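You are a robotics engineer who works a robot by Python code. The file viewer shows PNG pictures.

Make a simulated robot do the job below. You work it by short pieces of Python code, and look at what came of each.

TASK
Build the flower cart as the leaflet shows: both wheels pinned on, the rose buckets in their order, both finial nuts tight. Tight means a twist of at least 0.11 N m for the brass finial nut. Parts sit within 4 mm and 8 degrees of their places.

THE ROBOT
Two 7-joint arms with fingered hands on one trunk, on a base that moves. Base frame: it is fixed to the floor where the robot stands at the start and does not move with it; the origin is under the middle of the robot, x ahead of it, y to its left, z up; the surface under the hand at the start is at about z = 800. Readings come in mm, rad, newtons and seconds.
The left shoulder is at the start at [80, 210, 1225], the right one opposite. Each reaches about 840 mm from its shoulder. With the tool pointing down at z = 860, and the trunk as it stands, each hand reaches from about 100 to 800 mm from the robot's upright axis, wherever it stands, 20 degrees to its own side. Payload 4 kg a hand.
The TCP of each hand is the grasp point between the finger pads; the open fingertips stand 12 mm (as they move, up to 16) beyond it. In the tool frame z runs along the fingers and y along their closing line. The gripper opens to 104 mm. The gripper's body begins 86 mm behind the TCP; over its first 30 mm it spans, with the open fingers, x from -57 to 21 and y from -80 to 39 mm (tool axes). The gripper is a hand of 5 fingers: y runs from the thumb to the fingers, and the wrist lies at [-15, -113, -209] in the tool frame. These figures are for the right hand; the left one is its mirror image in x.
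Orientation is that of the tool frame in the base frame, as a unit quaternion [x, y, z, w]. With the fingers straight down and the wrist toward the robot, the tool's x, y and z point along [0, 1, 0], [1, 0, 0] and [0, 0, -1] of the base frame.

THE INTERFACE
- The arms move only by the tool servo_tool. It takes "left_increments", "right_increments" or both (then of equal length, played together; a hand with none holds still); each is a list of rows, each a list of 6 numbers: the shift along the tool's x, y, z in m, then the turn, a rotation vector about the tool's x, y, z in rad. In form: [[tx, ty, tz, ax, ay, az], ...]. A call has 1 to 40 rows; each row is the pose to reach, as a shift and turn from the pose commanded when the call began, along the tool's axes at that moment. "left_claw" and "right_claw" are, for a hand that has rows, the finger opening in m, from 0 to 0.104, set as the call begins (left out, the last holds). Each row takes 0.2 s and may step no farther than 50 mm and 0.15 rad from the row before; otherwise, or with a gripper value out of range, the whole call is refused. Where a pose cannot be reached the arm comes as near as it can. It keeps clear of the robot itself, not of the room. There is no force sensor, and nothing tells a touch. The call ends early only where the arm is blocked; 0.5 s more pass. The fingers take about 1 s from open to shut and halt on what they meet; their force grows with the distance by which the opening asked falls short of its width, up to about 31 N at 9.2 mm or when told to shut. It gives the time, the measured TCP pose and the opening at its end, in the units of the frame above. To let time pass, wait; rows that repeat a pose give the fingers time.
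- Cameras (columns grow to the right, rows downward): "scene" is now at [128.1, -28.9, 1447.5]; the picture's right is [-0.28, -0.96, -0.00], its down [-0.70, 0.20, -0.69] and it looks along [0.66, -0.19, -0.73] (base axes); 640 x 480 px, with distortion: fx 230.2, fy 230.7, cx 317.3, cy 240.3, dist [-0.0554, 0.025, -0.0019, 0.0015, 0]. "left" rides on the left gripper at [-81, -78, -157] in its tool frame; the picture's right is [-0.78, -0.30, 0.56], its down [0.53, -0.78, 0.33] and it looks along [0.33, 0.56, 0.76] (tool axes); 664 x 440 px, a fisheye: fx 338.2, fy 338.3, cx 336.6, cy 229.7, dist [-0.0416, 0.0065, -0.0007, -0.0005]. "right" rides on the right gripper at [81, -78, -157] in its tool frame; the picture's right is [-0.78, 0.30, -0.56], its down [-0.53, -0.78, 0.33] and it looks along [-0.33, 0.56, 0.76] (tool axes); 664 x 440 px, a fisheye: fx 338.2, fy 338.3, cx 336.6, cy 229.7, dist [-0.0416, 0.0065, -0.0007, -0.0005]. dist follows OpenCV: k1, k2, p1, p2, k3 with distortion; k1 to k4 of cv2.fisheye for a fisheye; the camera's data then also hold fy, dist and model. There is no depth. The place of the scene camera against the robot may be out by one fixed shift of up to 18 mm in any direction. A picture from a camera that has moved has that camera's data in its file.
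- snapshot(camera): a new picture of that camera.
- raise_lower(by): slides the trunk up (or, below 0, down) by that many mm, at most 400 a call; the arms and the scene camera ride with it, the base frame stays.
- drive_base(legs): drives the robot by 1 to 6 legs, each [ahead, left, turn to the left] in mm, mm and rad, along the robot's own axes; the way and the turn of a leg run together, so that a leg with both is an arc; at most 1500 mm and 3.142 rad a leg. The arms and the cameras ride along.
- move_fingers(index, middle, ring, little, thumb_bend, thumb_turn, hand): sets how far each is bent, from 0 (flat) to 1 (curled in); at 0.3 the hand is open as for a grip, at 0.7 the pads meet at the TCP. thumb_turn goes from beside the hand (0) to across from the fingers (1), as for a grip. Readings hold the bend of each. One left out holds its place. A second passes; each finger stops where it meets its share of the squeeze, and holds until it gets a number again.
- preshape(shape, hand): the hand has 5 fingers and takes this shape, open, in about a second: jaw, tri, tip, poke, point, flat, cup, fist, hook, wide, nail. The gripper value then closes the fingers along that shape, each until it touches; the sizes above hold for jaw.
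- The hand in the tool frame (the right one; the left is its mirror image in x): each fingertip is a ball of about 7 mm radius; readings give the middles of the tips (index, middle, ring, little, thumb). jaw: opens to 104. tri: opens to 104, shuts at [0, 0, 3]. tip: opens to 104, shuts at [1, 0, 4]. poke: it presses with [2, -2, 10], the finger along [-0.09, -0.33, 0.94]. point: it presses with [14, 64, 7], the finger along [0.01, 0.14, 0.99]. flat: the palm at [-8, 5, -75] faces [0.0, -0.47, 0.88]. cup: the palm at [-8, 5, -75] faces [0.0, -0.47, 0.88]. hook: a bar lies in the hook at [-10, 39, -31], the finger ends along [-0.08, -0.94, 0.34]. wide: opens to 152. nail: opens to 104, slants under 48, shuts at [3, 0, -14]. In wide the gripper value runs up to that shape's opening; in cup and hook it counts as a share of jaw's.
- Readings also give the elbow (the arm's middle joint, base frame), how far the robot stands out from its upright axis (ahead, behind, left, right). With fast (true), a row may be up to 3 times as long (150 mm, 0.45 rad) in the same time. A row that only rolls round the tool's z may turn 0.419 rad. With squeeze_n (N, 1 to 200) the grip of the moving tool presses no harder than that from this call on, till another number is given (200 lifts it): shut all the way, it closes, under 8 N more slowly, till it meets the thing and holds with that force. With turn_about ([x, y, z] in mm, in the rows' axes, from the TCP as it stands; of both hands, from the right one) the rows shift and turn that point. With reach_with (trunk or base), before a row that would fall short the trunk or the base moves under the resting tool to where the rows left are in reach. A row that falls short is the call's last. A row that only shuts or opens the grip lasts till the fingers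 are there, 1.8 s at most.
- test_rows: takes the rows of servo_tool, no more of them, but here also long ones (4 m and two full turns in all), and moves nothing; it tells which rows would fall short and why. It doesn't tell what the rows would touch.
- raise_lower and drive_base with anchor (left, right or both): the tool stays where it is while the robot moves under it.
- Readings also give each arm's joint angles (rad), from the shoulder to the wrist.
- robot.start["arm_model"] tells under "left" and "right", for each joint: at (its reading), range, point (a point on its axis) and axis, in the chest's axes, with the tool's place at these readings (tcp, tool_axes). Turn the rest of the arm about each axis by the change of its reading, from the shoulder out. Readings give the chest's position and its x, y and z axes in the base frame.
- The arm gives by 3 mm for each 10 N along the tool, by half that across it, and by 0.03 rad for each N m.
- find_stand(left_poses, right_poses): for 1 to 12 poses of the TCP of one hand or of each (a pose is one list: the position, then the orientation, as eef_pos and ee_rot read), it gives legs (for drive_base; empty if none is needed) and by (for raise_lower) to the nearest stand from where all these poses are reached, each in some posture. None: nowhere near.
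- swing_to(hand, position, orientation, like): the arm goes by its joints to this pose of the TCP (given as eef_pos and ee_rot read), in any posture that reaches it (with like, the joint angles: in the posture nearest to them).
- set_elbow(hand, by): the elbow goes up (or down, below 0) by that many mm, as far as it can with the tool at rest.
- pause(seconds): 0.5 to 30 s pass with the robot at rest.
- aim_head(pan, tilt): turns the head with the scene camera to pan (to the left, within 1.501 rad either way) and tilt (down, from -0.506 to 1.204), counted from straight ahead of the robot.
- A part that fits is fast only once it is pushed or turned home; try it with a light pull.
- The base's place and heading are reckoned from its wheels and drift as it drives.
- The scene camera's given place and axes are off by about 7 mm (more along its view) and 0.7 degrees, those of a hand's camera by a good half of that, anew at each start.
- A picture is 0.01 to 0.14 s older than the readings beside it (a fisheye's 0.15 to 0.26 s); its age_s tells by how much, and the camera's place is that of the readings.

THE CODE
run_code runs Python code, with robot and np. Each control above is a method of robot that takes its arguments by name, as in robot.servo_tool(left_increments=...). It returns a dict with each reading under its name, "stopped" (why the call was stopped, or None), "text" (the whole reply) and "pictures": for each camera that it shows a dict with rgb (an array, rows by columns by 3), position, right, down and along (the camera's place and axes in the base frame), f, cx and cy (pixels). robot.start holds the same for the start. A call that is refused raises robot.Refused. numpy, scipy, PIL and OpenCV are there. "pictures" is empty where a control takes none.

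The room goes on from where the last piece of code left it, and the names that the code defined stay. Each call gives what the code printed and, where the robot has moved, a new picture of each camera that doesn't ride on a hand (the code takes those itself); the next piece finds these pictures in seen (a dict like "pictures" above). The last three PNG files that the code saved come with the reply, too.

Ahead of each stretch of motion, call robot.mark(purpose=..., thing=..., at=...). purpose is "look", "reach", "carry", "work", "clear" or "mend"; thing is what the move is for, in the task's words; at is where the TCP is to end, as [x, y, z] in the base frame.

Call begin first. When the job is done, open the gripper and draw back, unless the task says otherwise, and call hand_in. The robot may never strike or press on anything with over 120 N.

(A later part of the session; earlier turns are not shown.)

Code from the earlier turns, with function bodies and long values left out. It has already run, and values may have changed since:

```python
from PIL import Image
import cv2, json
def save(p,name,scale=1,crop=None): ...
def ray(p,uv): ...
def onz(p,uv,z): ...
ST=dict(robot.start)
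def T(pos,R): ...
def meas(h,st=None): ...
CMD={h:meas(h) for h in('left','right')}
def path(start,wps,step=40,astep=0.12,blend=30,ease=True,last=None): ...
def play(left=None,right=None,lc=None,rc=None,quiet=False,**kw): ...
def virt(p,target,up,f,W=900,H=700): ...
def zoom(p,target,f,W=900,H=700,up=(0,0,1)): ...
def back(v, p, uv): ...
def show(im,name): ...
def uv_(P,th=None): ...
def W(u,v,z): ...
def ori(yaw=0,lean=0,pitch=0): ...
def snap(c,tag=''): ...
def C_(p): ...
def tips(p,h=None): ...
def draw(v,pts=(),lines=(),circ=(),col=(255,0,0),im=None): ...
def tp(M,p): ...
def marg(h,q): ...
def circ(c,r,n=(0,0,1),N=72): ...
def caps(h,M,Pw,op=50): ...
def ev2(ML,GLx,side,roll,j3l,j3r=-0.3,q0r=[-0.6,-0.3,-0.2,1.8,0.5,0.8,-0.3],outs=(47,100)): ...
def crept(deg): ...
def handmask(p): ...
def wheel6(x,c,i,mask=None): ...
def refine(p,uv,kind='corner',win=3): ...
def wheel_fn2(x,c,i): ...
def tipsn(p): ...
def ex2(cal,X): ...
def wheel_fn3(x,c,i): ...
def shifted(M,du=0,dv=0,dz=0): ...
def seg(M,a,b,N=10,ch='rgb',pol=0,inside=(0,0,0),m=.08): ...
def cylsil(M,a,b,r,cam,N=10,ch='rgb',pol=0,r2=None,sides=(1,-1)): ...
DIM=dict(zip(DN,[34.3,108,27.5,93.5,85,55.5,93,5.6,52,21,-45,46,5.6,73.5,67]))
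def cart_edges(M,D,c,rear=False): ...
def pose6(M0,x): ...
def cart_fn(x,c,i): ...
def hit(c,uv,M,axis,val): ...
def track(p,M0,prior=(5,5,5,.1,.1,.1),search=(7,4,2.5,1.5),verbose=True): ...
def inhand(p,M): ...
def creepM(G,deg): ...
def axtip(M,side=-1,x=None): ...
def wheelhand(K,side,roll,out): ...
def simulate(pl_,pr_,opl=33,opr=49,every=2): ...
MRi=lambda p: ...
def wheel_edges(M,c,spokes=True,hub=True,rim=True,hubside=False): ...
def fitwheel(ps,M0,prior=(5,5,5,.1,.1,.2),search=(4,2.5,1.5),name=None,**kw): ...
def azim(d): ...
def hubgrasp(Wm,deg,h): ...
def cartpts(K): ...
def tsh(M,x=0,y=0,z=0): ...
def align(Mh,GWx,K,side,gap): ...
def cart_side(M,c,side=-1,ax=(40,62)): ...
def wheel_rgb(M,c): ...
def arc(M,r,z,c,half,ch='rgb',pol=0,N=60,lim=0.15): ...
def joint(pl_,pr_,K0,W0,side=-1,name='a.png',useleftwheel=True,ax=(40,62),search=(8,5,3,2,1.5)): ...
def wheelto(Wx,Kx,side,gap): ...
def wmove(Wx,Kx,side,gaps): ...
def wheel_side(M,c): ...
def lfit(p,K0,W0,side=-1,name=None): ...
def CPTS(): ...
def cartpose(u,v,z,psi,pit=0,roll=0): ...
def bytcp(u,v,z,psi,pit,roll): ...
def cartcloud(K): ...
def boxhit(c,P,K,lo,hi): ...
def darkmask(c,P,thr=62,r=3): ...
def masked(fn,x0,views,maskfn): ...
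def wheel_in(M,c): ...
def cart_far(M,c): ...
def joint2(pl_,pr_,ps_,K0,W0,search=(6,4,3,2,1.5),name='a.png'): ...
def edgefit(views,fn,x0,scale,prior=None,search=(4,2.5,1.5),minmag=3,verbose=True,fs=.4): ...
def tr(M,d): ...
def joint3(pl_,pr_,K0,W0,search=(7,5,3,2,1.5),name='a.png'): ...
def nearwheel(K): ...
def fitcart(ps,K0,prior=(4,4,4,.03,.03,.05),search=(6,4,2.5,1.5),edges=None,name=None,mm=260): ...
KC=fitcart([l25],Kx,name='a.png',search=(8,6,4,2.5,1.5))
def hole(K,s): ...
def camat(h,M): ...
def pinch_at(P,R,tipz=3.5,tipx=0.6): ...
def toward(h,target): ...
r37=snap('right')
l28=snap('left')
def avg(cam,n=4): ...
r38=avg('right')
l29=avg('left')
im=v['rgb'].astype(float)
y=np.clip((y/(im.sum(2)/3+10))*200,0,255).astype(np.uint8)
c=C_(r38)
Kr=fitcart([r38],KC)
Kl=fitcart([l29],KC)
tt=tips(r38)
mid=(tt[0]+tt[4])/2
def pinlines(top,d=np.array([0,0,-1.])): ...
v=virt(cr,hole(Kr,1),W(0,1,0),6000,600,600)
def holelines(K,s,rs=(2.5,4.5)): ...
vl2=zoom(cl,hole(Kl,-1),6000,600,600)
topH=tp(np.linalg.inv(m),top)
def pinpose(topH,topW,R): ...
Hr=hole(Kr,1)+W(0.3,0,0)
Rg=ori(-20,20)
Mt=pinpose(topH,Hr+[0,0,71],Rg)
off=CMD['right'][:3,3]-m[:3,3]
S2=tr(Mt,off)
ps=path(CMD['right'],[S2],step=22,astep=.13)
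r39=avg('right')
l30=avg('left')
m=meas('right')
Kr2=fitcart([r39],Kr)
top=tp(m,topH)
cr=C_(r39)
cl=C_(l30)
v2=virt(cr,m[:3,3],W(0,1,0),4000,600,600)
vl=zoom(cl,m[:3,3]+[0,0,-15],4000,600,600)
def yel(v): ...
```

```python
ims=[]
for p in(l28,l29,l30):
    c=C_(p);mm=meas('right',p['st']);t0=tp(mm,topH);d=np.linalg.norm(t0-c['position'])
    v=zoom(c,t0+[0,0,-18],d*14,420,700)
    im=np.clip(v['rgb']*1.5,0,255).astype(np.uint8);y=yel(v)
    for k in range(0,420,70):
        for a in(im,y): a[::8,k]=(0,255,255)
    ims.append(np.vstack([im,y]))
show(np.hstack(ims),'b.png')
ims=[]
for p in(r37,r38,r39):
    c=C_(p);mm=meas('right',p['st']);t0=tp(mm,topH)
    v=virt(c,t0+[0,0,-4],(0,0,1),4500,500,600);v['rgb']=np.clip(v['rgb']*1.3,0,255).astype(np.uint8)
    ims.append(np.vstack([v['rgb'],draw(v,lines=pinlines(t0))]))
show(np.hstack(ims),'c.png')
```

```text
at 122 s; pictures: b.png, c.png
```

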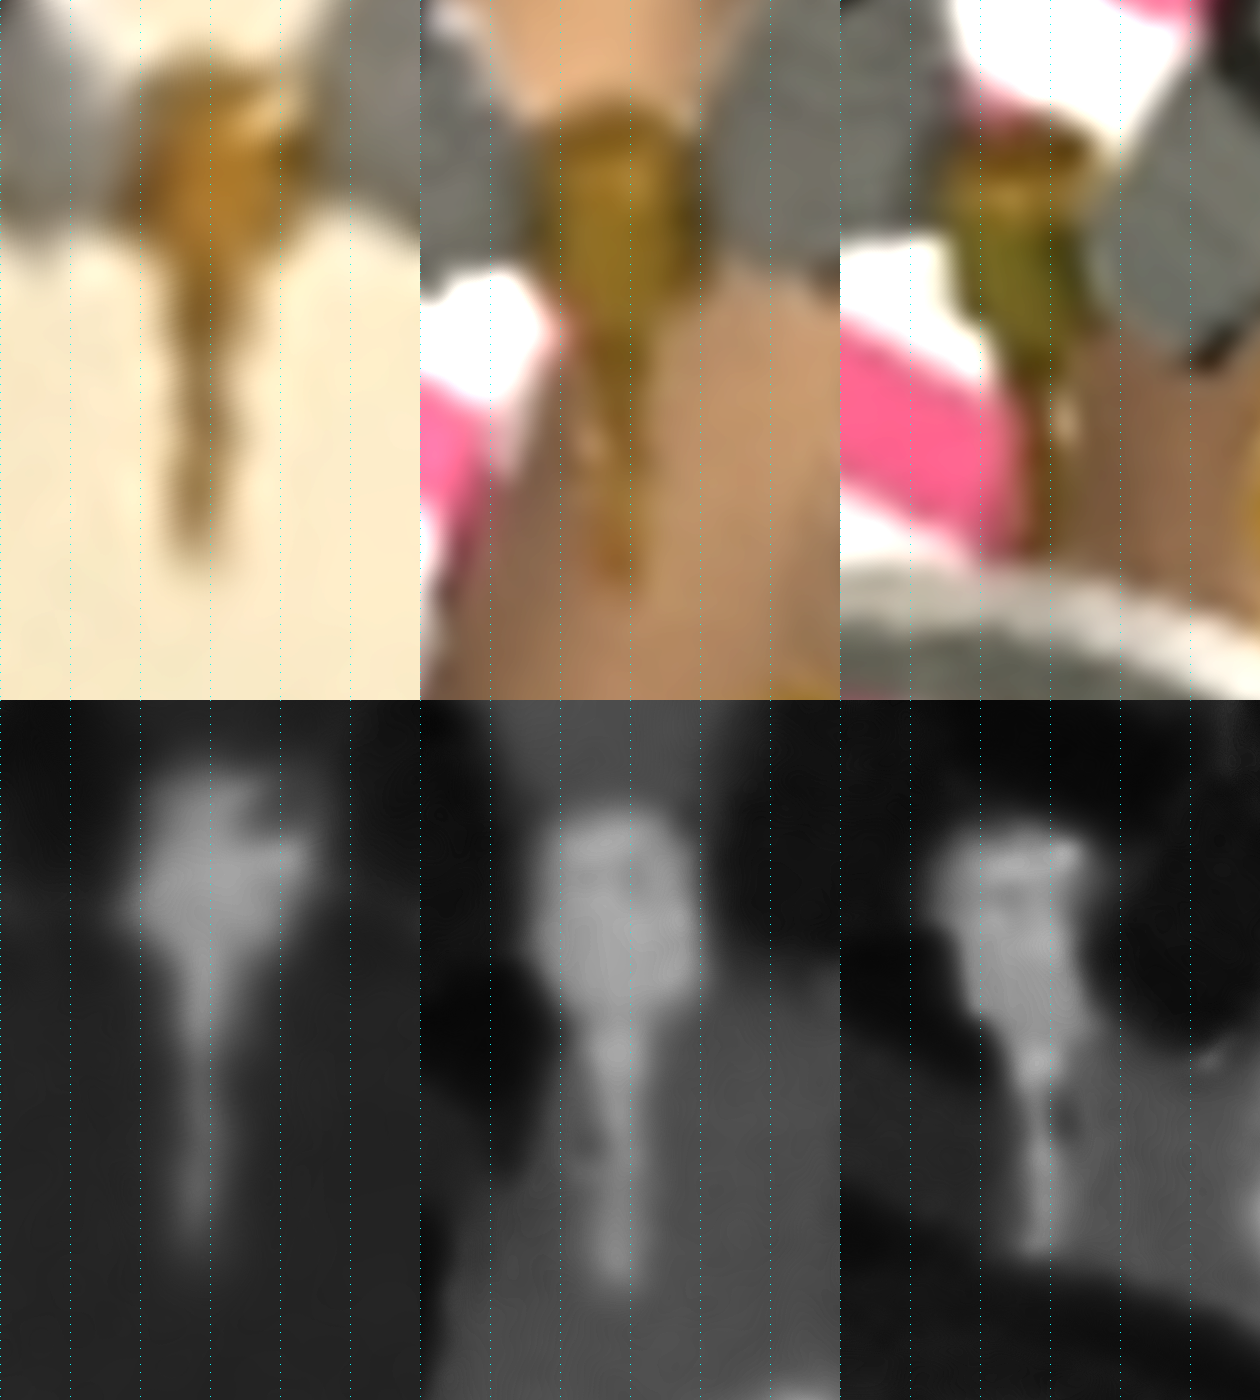

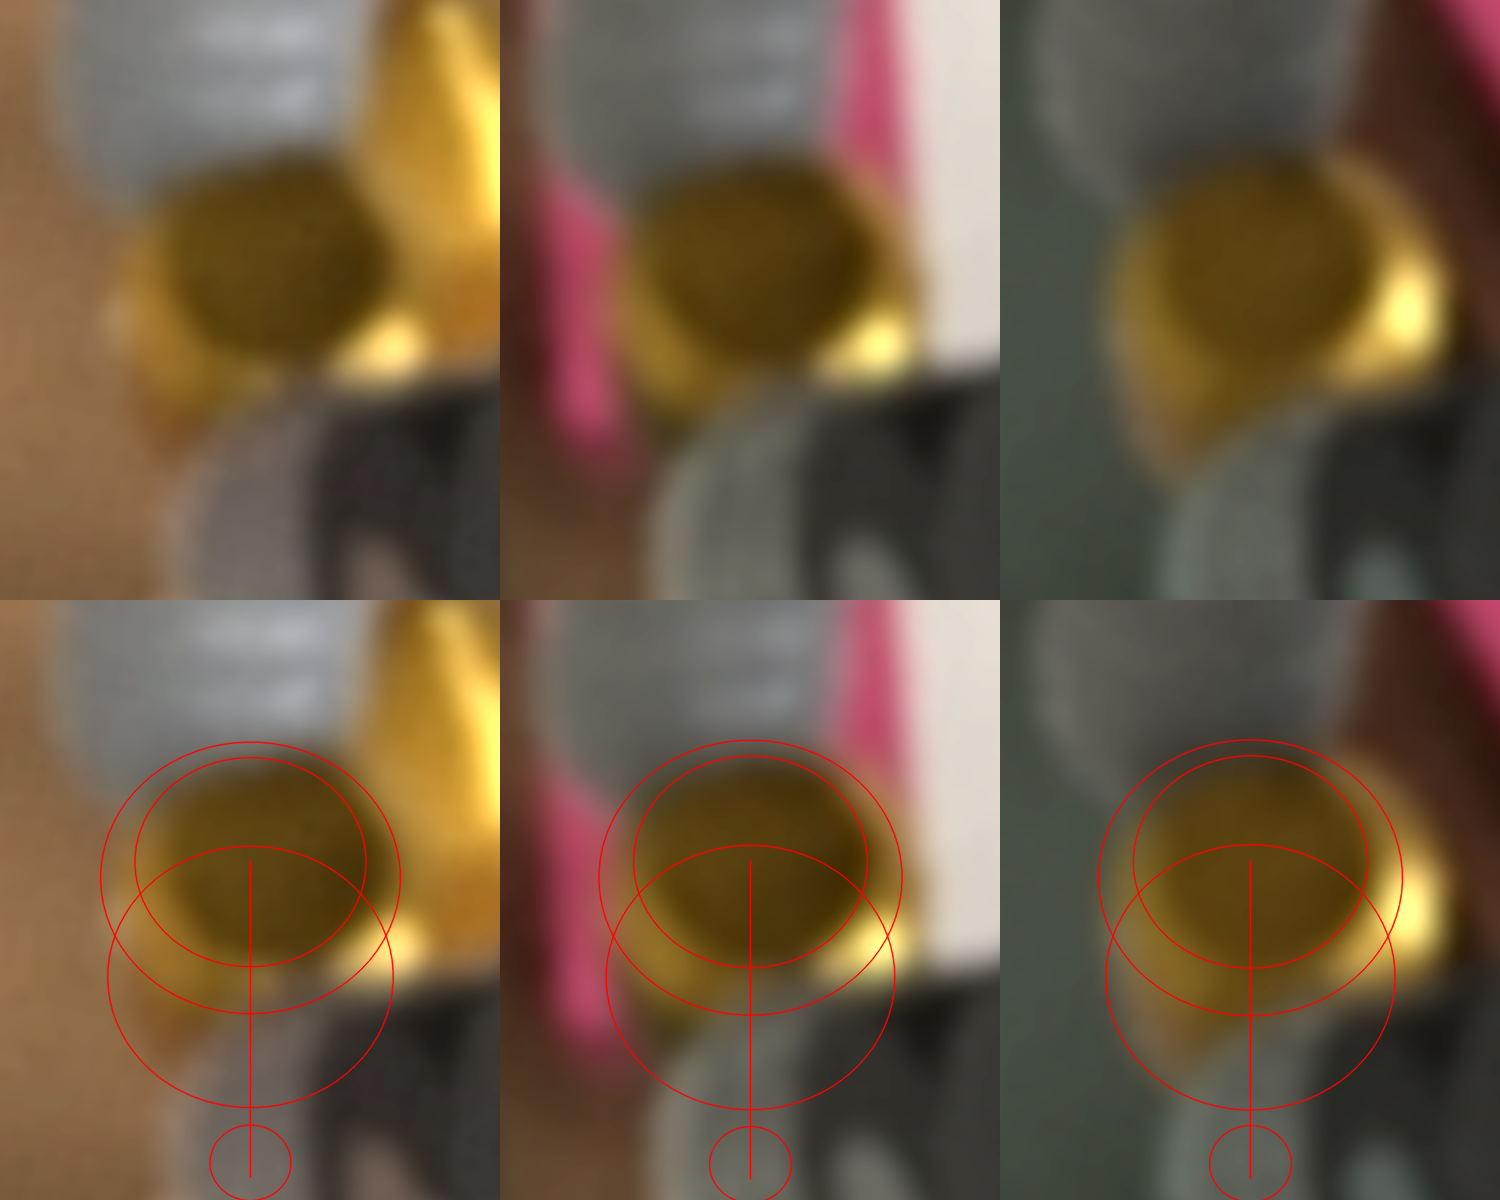

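```python
v=virt(cr,hole(Kr2,1),W(1,0,0),5000,800,700);v['rgb']=np.clip(v['rgb']*1.5,0,255).astype(np.uint8)
show(np.hstack([v['rgb'],draw(v,lines=holelines(Kr2,1)+[[top,top+[0,0,-72]]])]),'b.png')
Kr2=fitcart([r39],Kr,name='a.png',search=(4,2.5,1.5));print(uv_(hole(Kr2,1)))
```

```text
n 208 med 0.33 in 0.73
cart axle [596.3 253.5 849.8] x [ 0.006 -1.     0.004] y [ 1.     0.006 -0.009]
[596.807 186.484 855.632]
at 122 s; pictures: b.png, a.png
```

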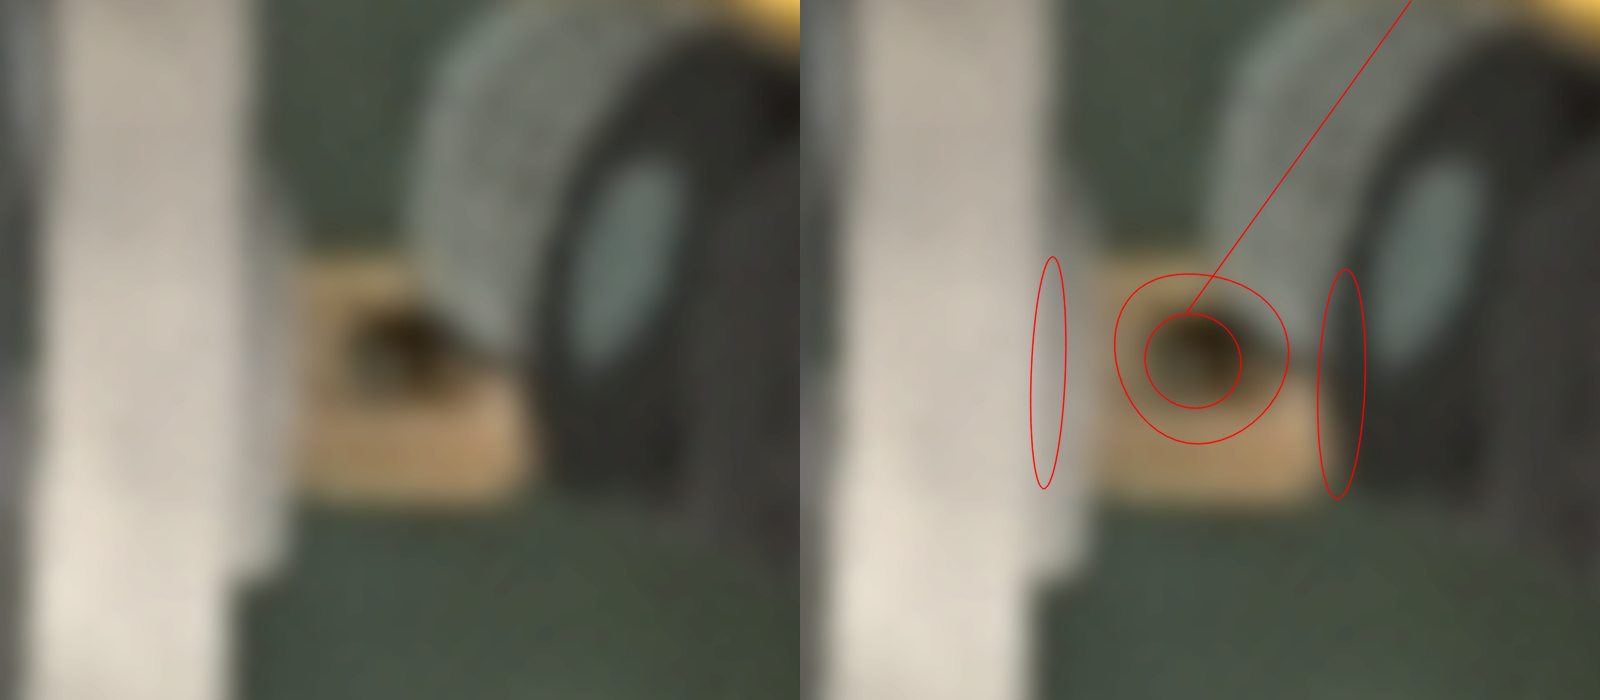

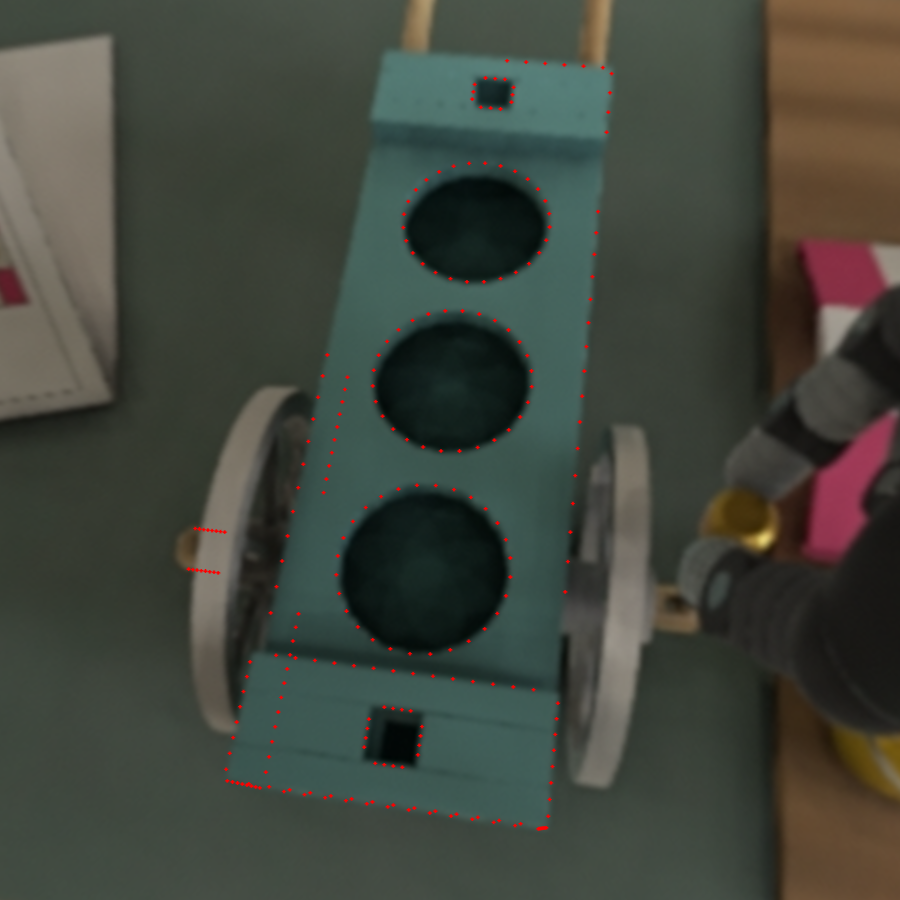

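```python
topW=top+W(-0.2,-0.6,0);topH=tp(np.linalg.inv(m),topW)
Hr=hole(Kr2,1)+W(-0.2,0,0)
off=CMD['right'][:3,3]-m[:3,3]
Rg=ori(-20,25)@(ori(-20,20).T@m[:3,:3])   # measured-frame orientation
def cmd_for(topW): return toward('right',pinpose(topH,topW,Rg))
A=cmd_for(Hr+[0,0,43]);B=cmd_for(Hr+[0,0,30])
robot.mark(purpose='carry',thing='pin for the right wheel',at=list(B[:3,3]))
ps=path(CMD['right'],[A],step=11,astep=.06,last=5)+path(A,[B],step=2.7,ease=False);play(right=ps+[ps[-1]])
r40=avg('right');l31=avg('left');m=meas('right')
Kr3=fitcart([r40],Kr2);top=tp(m,topH);print('top',uv_(top),'hole',uv_(hole(Kr3,1)),ST['right_fingertips'])
cr=C_(r40);cl=C_(l31)
v2=virt(cr,top,W(1,0,0),3000,700,700);v2['rgb']=np.clip(v2['rgb']*1.3,0,255).astype(np.uint8)
vl=zoom(cl,top+[0,0,-15],4000,700,700)
show(np.hstack([draw(v2,lines=pinlines(top)+holelines(Kr3,1)),vl['rgb']]),'b.png')
```

```text
right pos [625.2 -15.1 880.7] err [-0.1  1.2 -1.1] rot err [-0.002  0.003  0.004] grip 10.0 q [0.007, 0.117, -0.901, 1.922, -0.384, -1.398, 1.321]
n 206 med 0.26 in 0.84
cart axle [595.8 252.9 850.4] x [ 0.008 -1.     0.003] y [ 1.     0.008 -0.005]
top [597.5   185.46  883.209] hole [596.357 185.963 856.231] [[1.2, 11.0, 3.6], [-7.8, -3.4, -52.6], [-24.9, -5.8, -60.5], [-37.3, -7.6, -67.0], [-0.5, -14.8, 2.8]]
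at 125 s; pictures: scene, b.png
```

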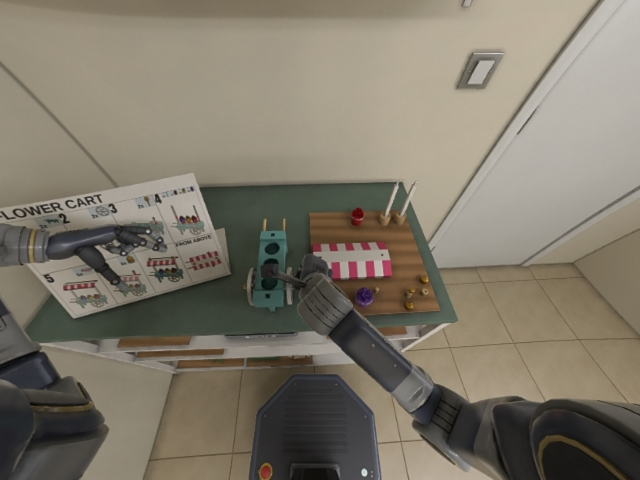

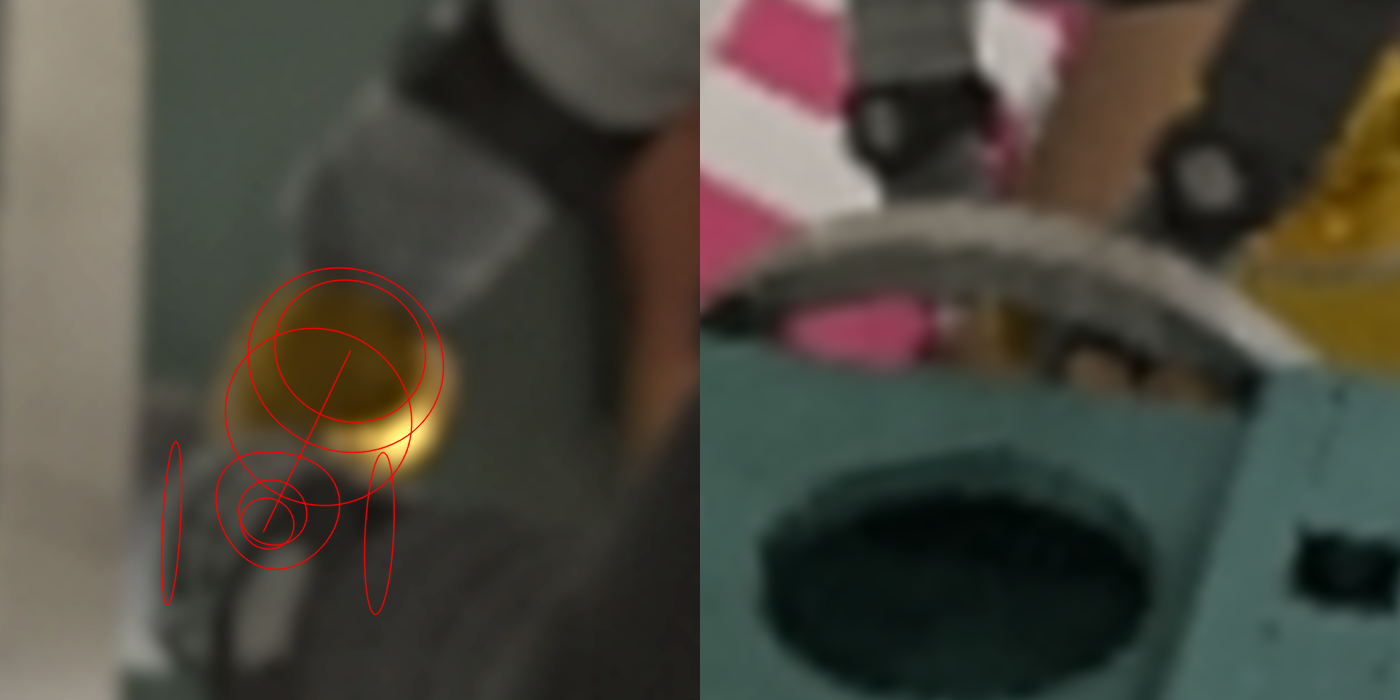

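```python
def crop(p,box,s=8,g=1.3):
    return np.clip(np.array(Image.fromarray(p['rgb']).crop(box).resize(((box[2]-box[0])*s,(box[3]-box[1])*s),Image.LANCZOS))*g,0,255).astype(np.uint8)
box=(295,255,370,335)
show(np.hstack([crop(p,box) for p in(r39,r40)]),'b.png')
Kl2=fitcart([l31],Kl);print(uv_(hole(Kl2,1)),uv_(hole(Kl,1)))
d=np.abs(l31['rgb'].astype(int)-l30['rgb'].astype(int)).sum(2);show(np.clip(cv2.resize(d.astype(np.float32),None,fx=2,fy=2)*3,0,255).astype(np.uint8),'c.png')
save(r40,'a.png',2)
```

```text
n 239 med 0.17 in 0.89
cart axle [598.5 255.3 849.4] x [-0.001 -1.     0.006] y [ 1.    -0.001  0.003]
[598.427 188.308 855.402] [598.264 188.374 855.691]
at 125 s; pictures: b.png, c.png, a.png
```

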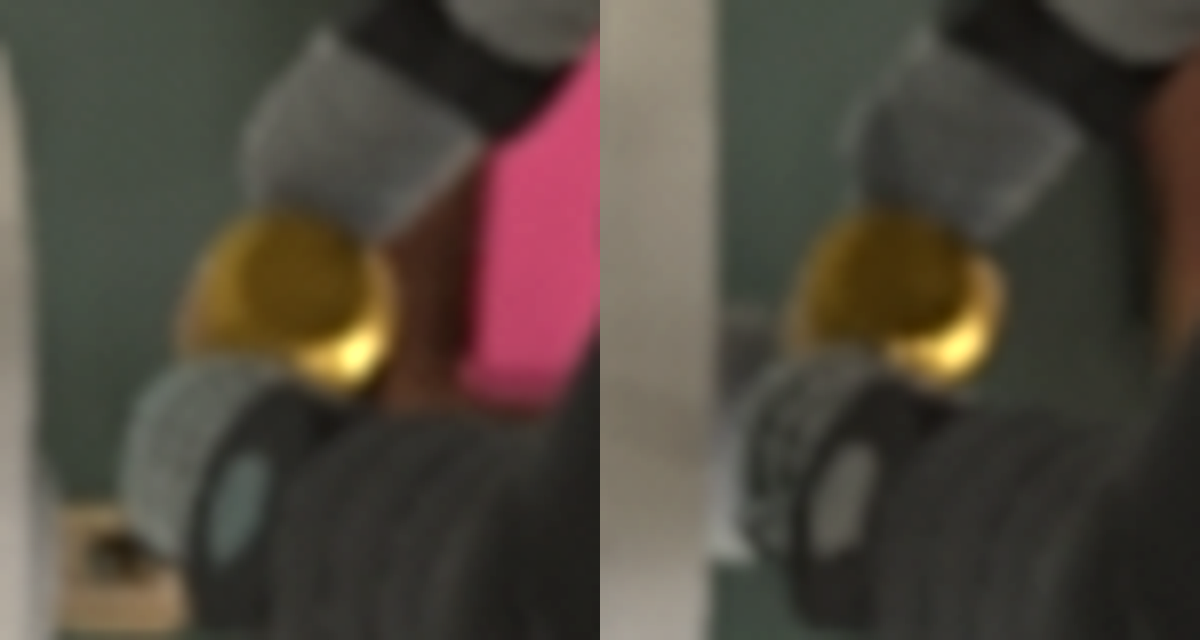

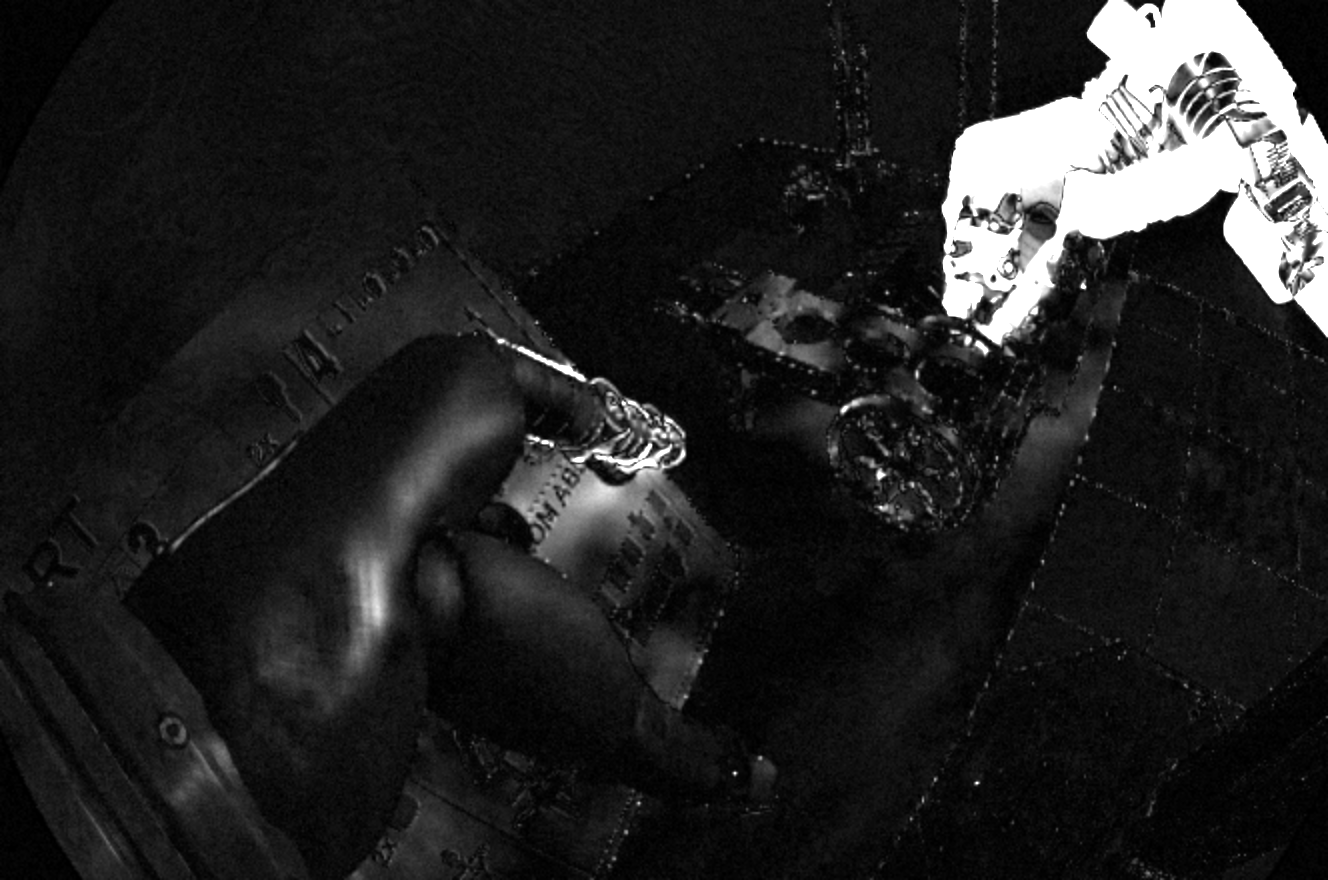

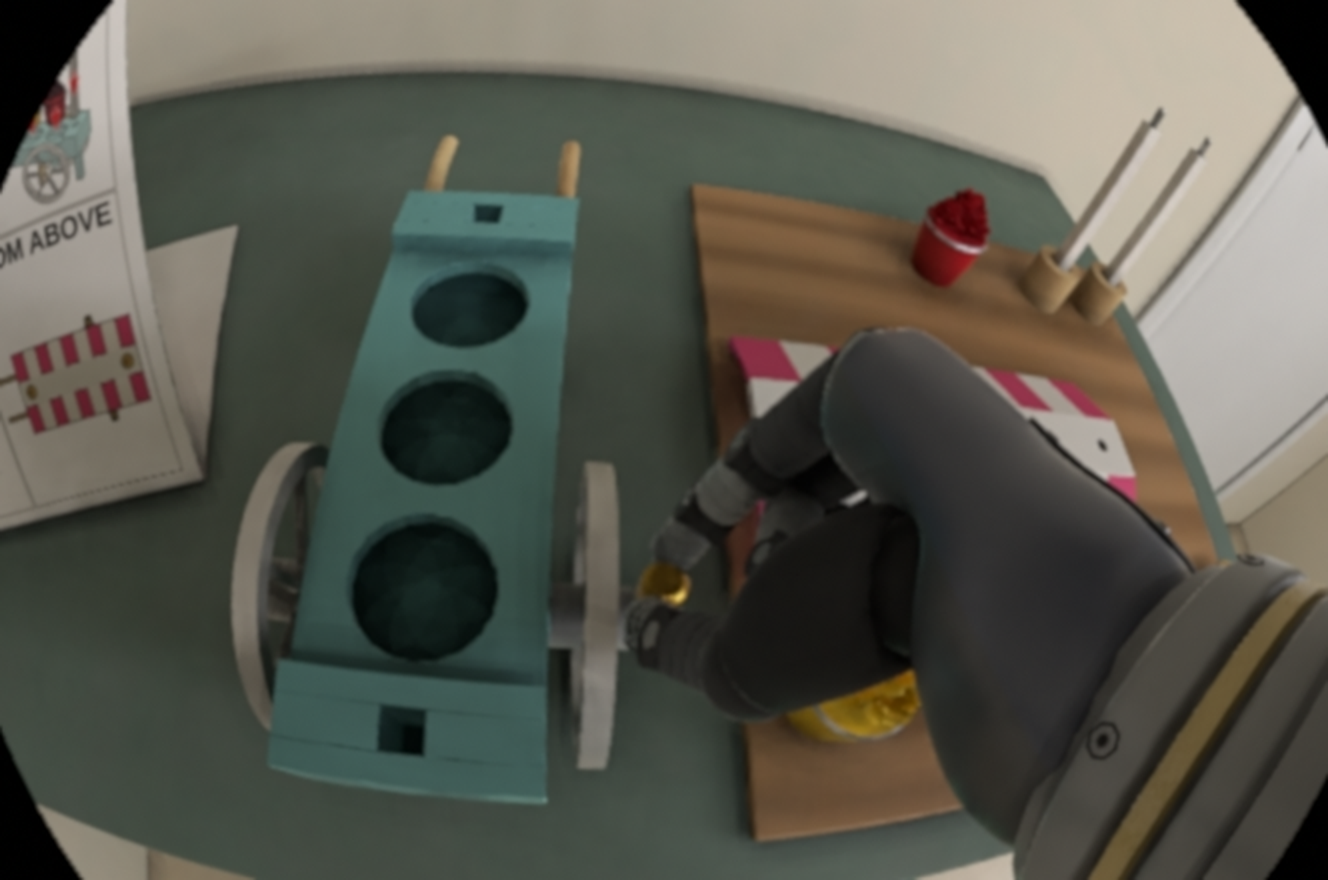

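```python
B2=shifted(CMD['right'],-0.4,0.2,-9)
robot.mark(purpose='work',thing='pin for the right wheel',at=list(B2[:3,3]))
ps=path(CMD['right'],[B2],step=2.3,ease=False);play(right=ps+[ps[-1]])
r41=avg('right');l32=avg('left');m=meas('right')
Kr4=fitcart([r41],Kr3);top=tp(m,topH);print('top',uv_(top),'hole',uv_(hole(Kr4,1)),ST['right_fingertips'])
Kl3=fitcart([l32],Kl2);print(uv_(hole(Kl3,1)))
show(np.hstack([crop(p,box) for p in(r40,r41)]),'b.png')
bl=(400,140,520,280);show(np.hstack([crop(p,bl,6) for p in(l31,l32)]),'c.png')
```

```text
right pos [626.1 -14.9 874.3] err [1.2 1.1 1.5] rot err [-0.001  0.006  0.005] grip 9.0 q [0.012, 0.093, -0.899, 1.906, -0.398, -1.363, 1.319]
n 213 med 0.25 in 0.86
cart axle [594.7 253.4 849.3] x [ 0.007 -1.    -0.005] y [ 1.     0.007 -0.004]
top [598.297 185.935 876.809] hole [595.111 186.327 854.588] [[0.7, 9.5, 3.9], [-7.6, -3.5, -52.8], [-25.0, -6.3, -59.8], [-35.3, -7.3, -65.5], [0.5, -13.6, 3.8]]
n 239 med 0.18 in 0.87
cart axle [598.5 255.  849.2] x [ 0.001 -1.     0.007] y [1.    0.001 0.004]
[598.568 188.06  855.285]
at 126 s; pictures: scene, b.png, c.png
```

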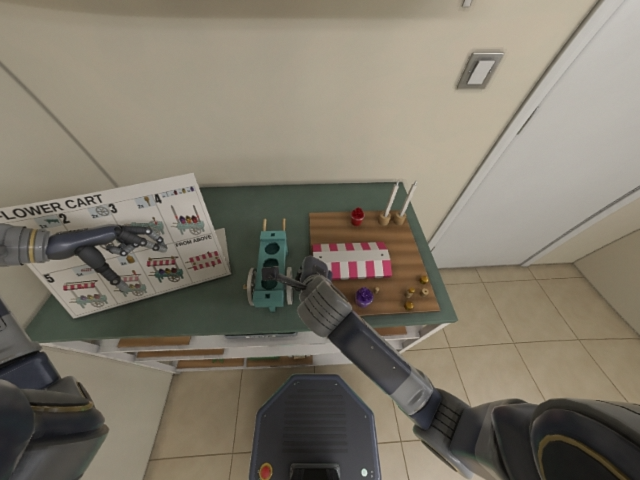

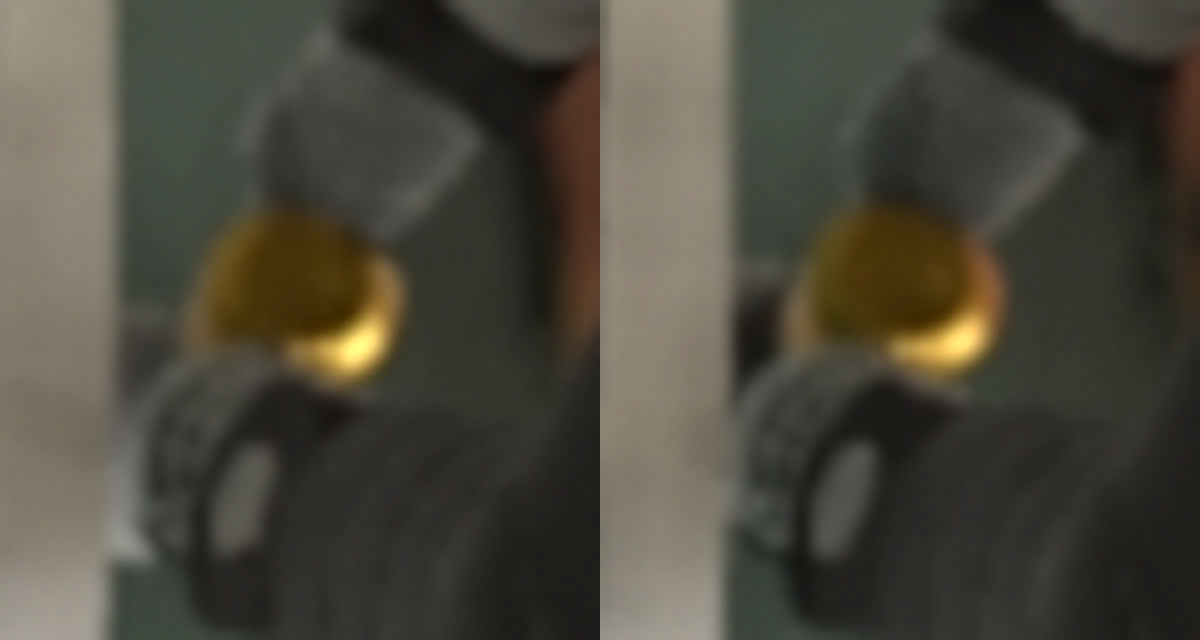

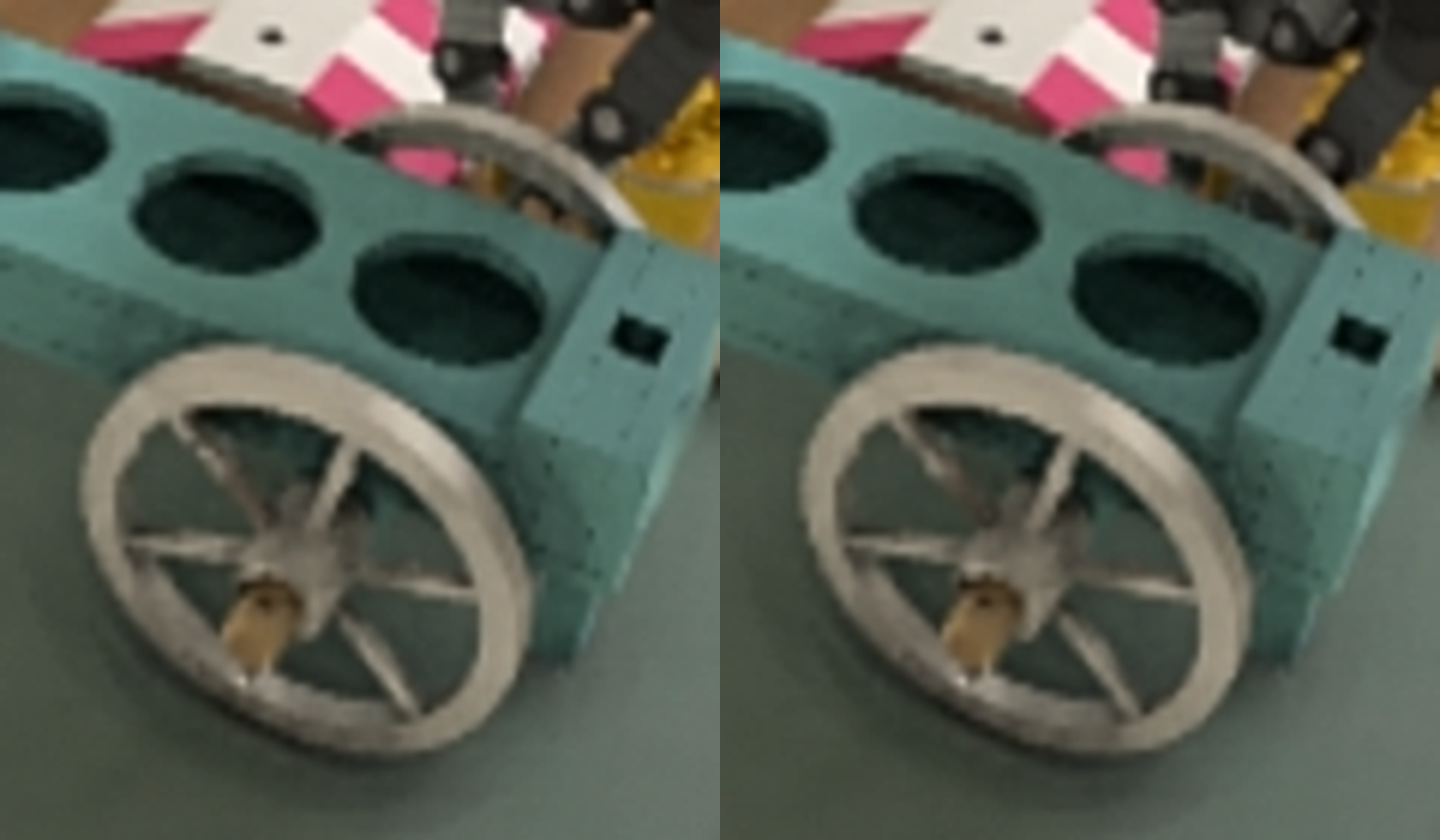

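```python
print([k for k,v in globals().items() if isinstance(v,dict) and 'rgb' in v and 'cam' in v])
c=C_(l32)
v=virt(c,c['position']+ray(c,(140,198))*300,(0,0,1),3500,700,700);v2=virt(c,c['position']+ray(c,(230,385))*300,(0,0,1),1500,700,700)
show(np.hstack([v['rgb'],v2['rgb']]),'a.png')
c=C_(r38);v=virt(c,c['position']+ray(c,(80,75))*300,(0,0,1),1800,1200,900);show(np.clip(v['rgb']*1.6,0,255).astype(np.uint8),'b.png')
```

```text
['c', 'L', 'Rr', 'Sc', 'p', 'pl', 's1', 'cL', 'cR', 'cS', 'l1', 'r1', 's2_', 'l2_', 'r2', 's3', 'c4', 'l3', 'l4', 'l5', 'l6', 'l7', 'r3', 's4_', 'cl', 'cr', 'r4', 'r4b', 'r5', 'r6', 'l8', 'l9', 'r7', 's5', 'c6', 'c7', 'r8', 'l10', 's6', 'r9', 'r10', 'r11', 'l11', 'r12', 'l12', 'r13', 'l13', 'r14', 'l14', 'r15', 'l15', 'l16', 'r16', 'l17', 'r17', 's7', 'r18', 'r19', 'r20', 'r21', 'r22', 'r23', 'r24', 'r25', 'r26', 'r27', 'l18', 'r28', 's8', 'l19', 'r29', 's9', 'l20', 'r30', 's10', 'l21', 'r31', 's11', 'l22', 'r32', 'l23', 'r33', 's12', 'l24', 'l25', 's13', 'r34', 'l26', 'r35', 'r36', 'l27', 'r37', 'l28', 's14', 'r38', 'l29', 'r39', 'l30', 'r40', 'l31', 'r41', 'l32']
at 126 s; pictures: a.png, b.png
```

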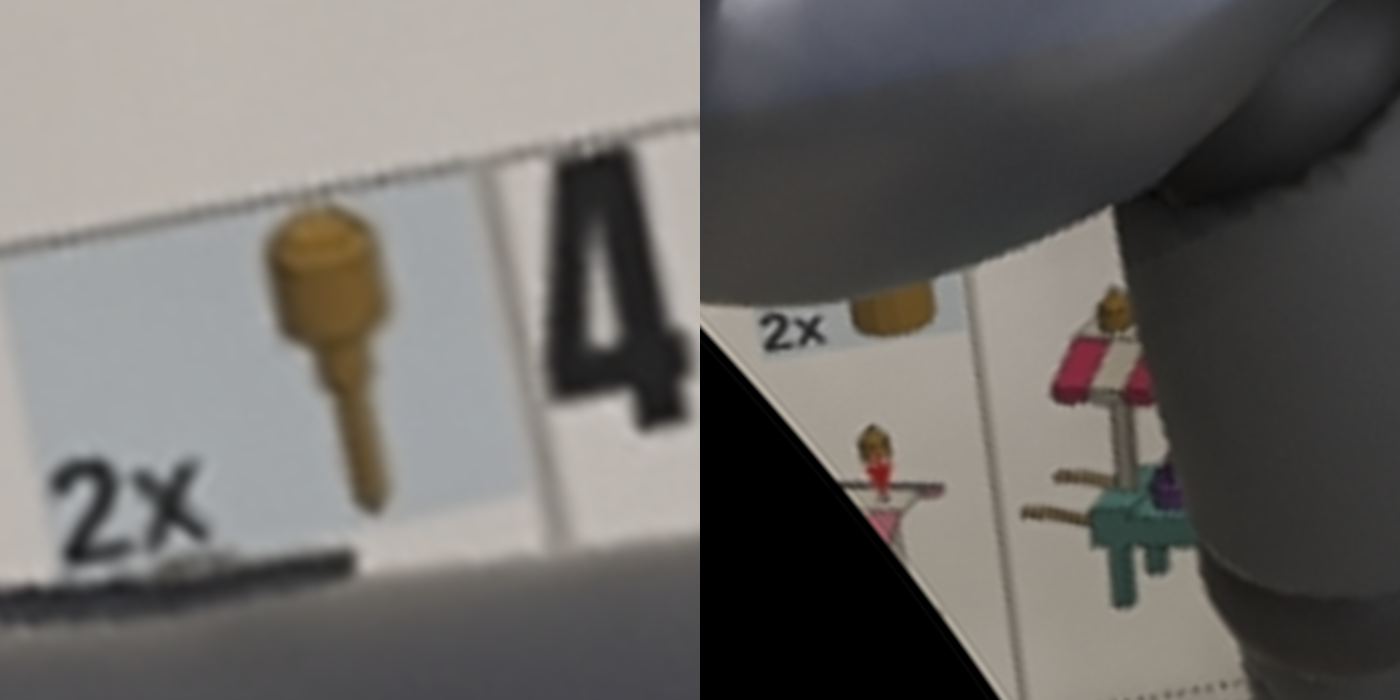

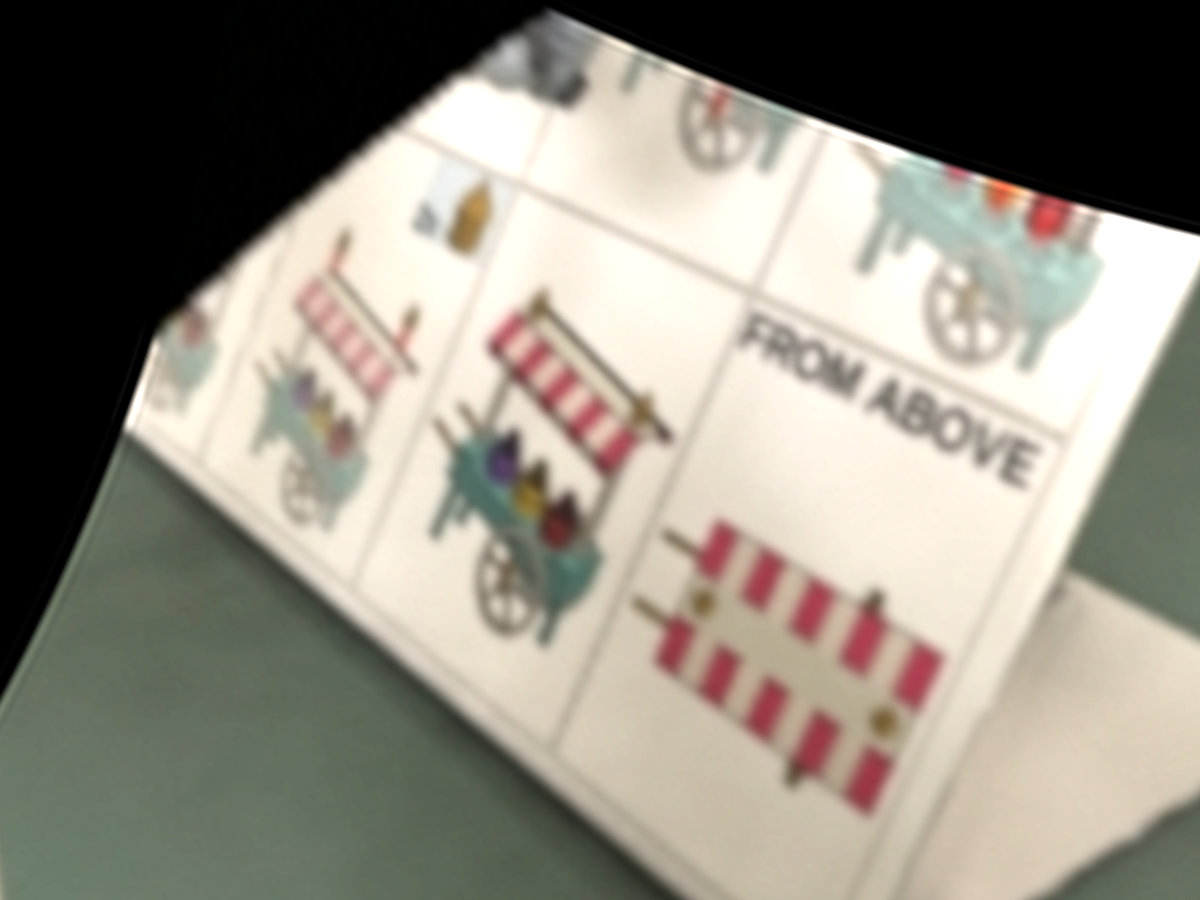

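```python
B3=shifted(CMD['right'],0,0,-2.5)
robot.mark(purpose='work',thing='pin for the right wheel',at=list(B3[:3,3]))
ps=path(CMD['right'],[B3],step=1.3,ease=False);play(right=ps+[ps[-1]])
r42=avg('right');l33=avg('left');m=meas('right')
Kr5=fitcart([r42],Kr4);top=tp(m,topH);print('top',uv_(top),'hole',uv_(hole(Kr5,1)),ST['right_fingertips'])
Kl4=fitcart([l33],Kl3);print(uv_(hole(Kl4,1)),uv_(hole(Kl4,-1)))
show(np.hstack([crop(p,box) for p in(r40,r41,r42)]),'b.png')
show(np.hstack([crop(p,bl,6) for p in(l32,l33)]),'c.png')
def shift(p,q,box):
    a=p['rgb'][box[1]:box[3],box[0]:box[2]].mean(2).astype(np.float32);b=q['rgb'][box[1]:box[3],box[0]:box[2]].mean(2).astype(np.float32)
    w=np.eye(2,3,dtype=np.float32)
    try: cc,w=cv2.findTransformECC(a,b,w,cv2.MOTION_TRANSLATION,(3,100,1e-6),None,1)
    except Exception as e: return None
    return w[:,2].round(2),round(cc,3)
print('hand',shift(l31,l32,(470,55,560,110)),shift(l32,l33,(470,55,560,110)),'wheel',shift(l32,l33,(410,195,495,270)))
```

```text
right pos [625.8 -14.9 870.6] err [0.9 1.1 0.3] rot err [-0.003  0.005  0.004] grip 8.6 q [0.016, 0.087, -0.897, 1.899, -0.4, -1.353, 1.318]
n 212 med 0.28 in 0.81
cart axle [596.  253.1 849.2] x [ 0.007 -1.     0.002] y [ 1.     0.007 -0.004]
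top [598.009 185.844 873.107] hole [596.453 186.141 854.997] [[0.7, 9.5, 3.9], [-7.9, -3.0, -52.8], [-24.6, -6.5, -59.4], [-35.3, -7.3, -65.5], [-0.1, -14.9, 3.3]]
n 237 med 0.18 in 0.89
cart axle [598.5 255.1 849.3] x [ 0.    -1.     0.006] y [1.    0.    0.004]
[598.489 188.155 855.28 ] [598.456 322.152 854.453]
hand (array([-0.57,  6.2 ], dtype=float32), 0.951) (array([-0.48,  1.35], dtype=float32), 0.962) wheel (array([-0.02,  0.01], dtype=float32), 0.998)
at 127 s; pictures: scene, b.png, c.png
```

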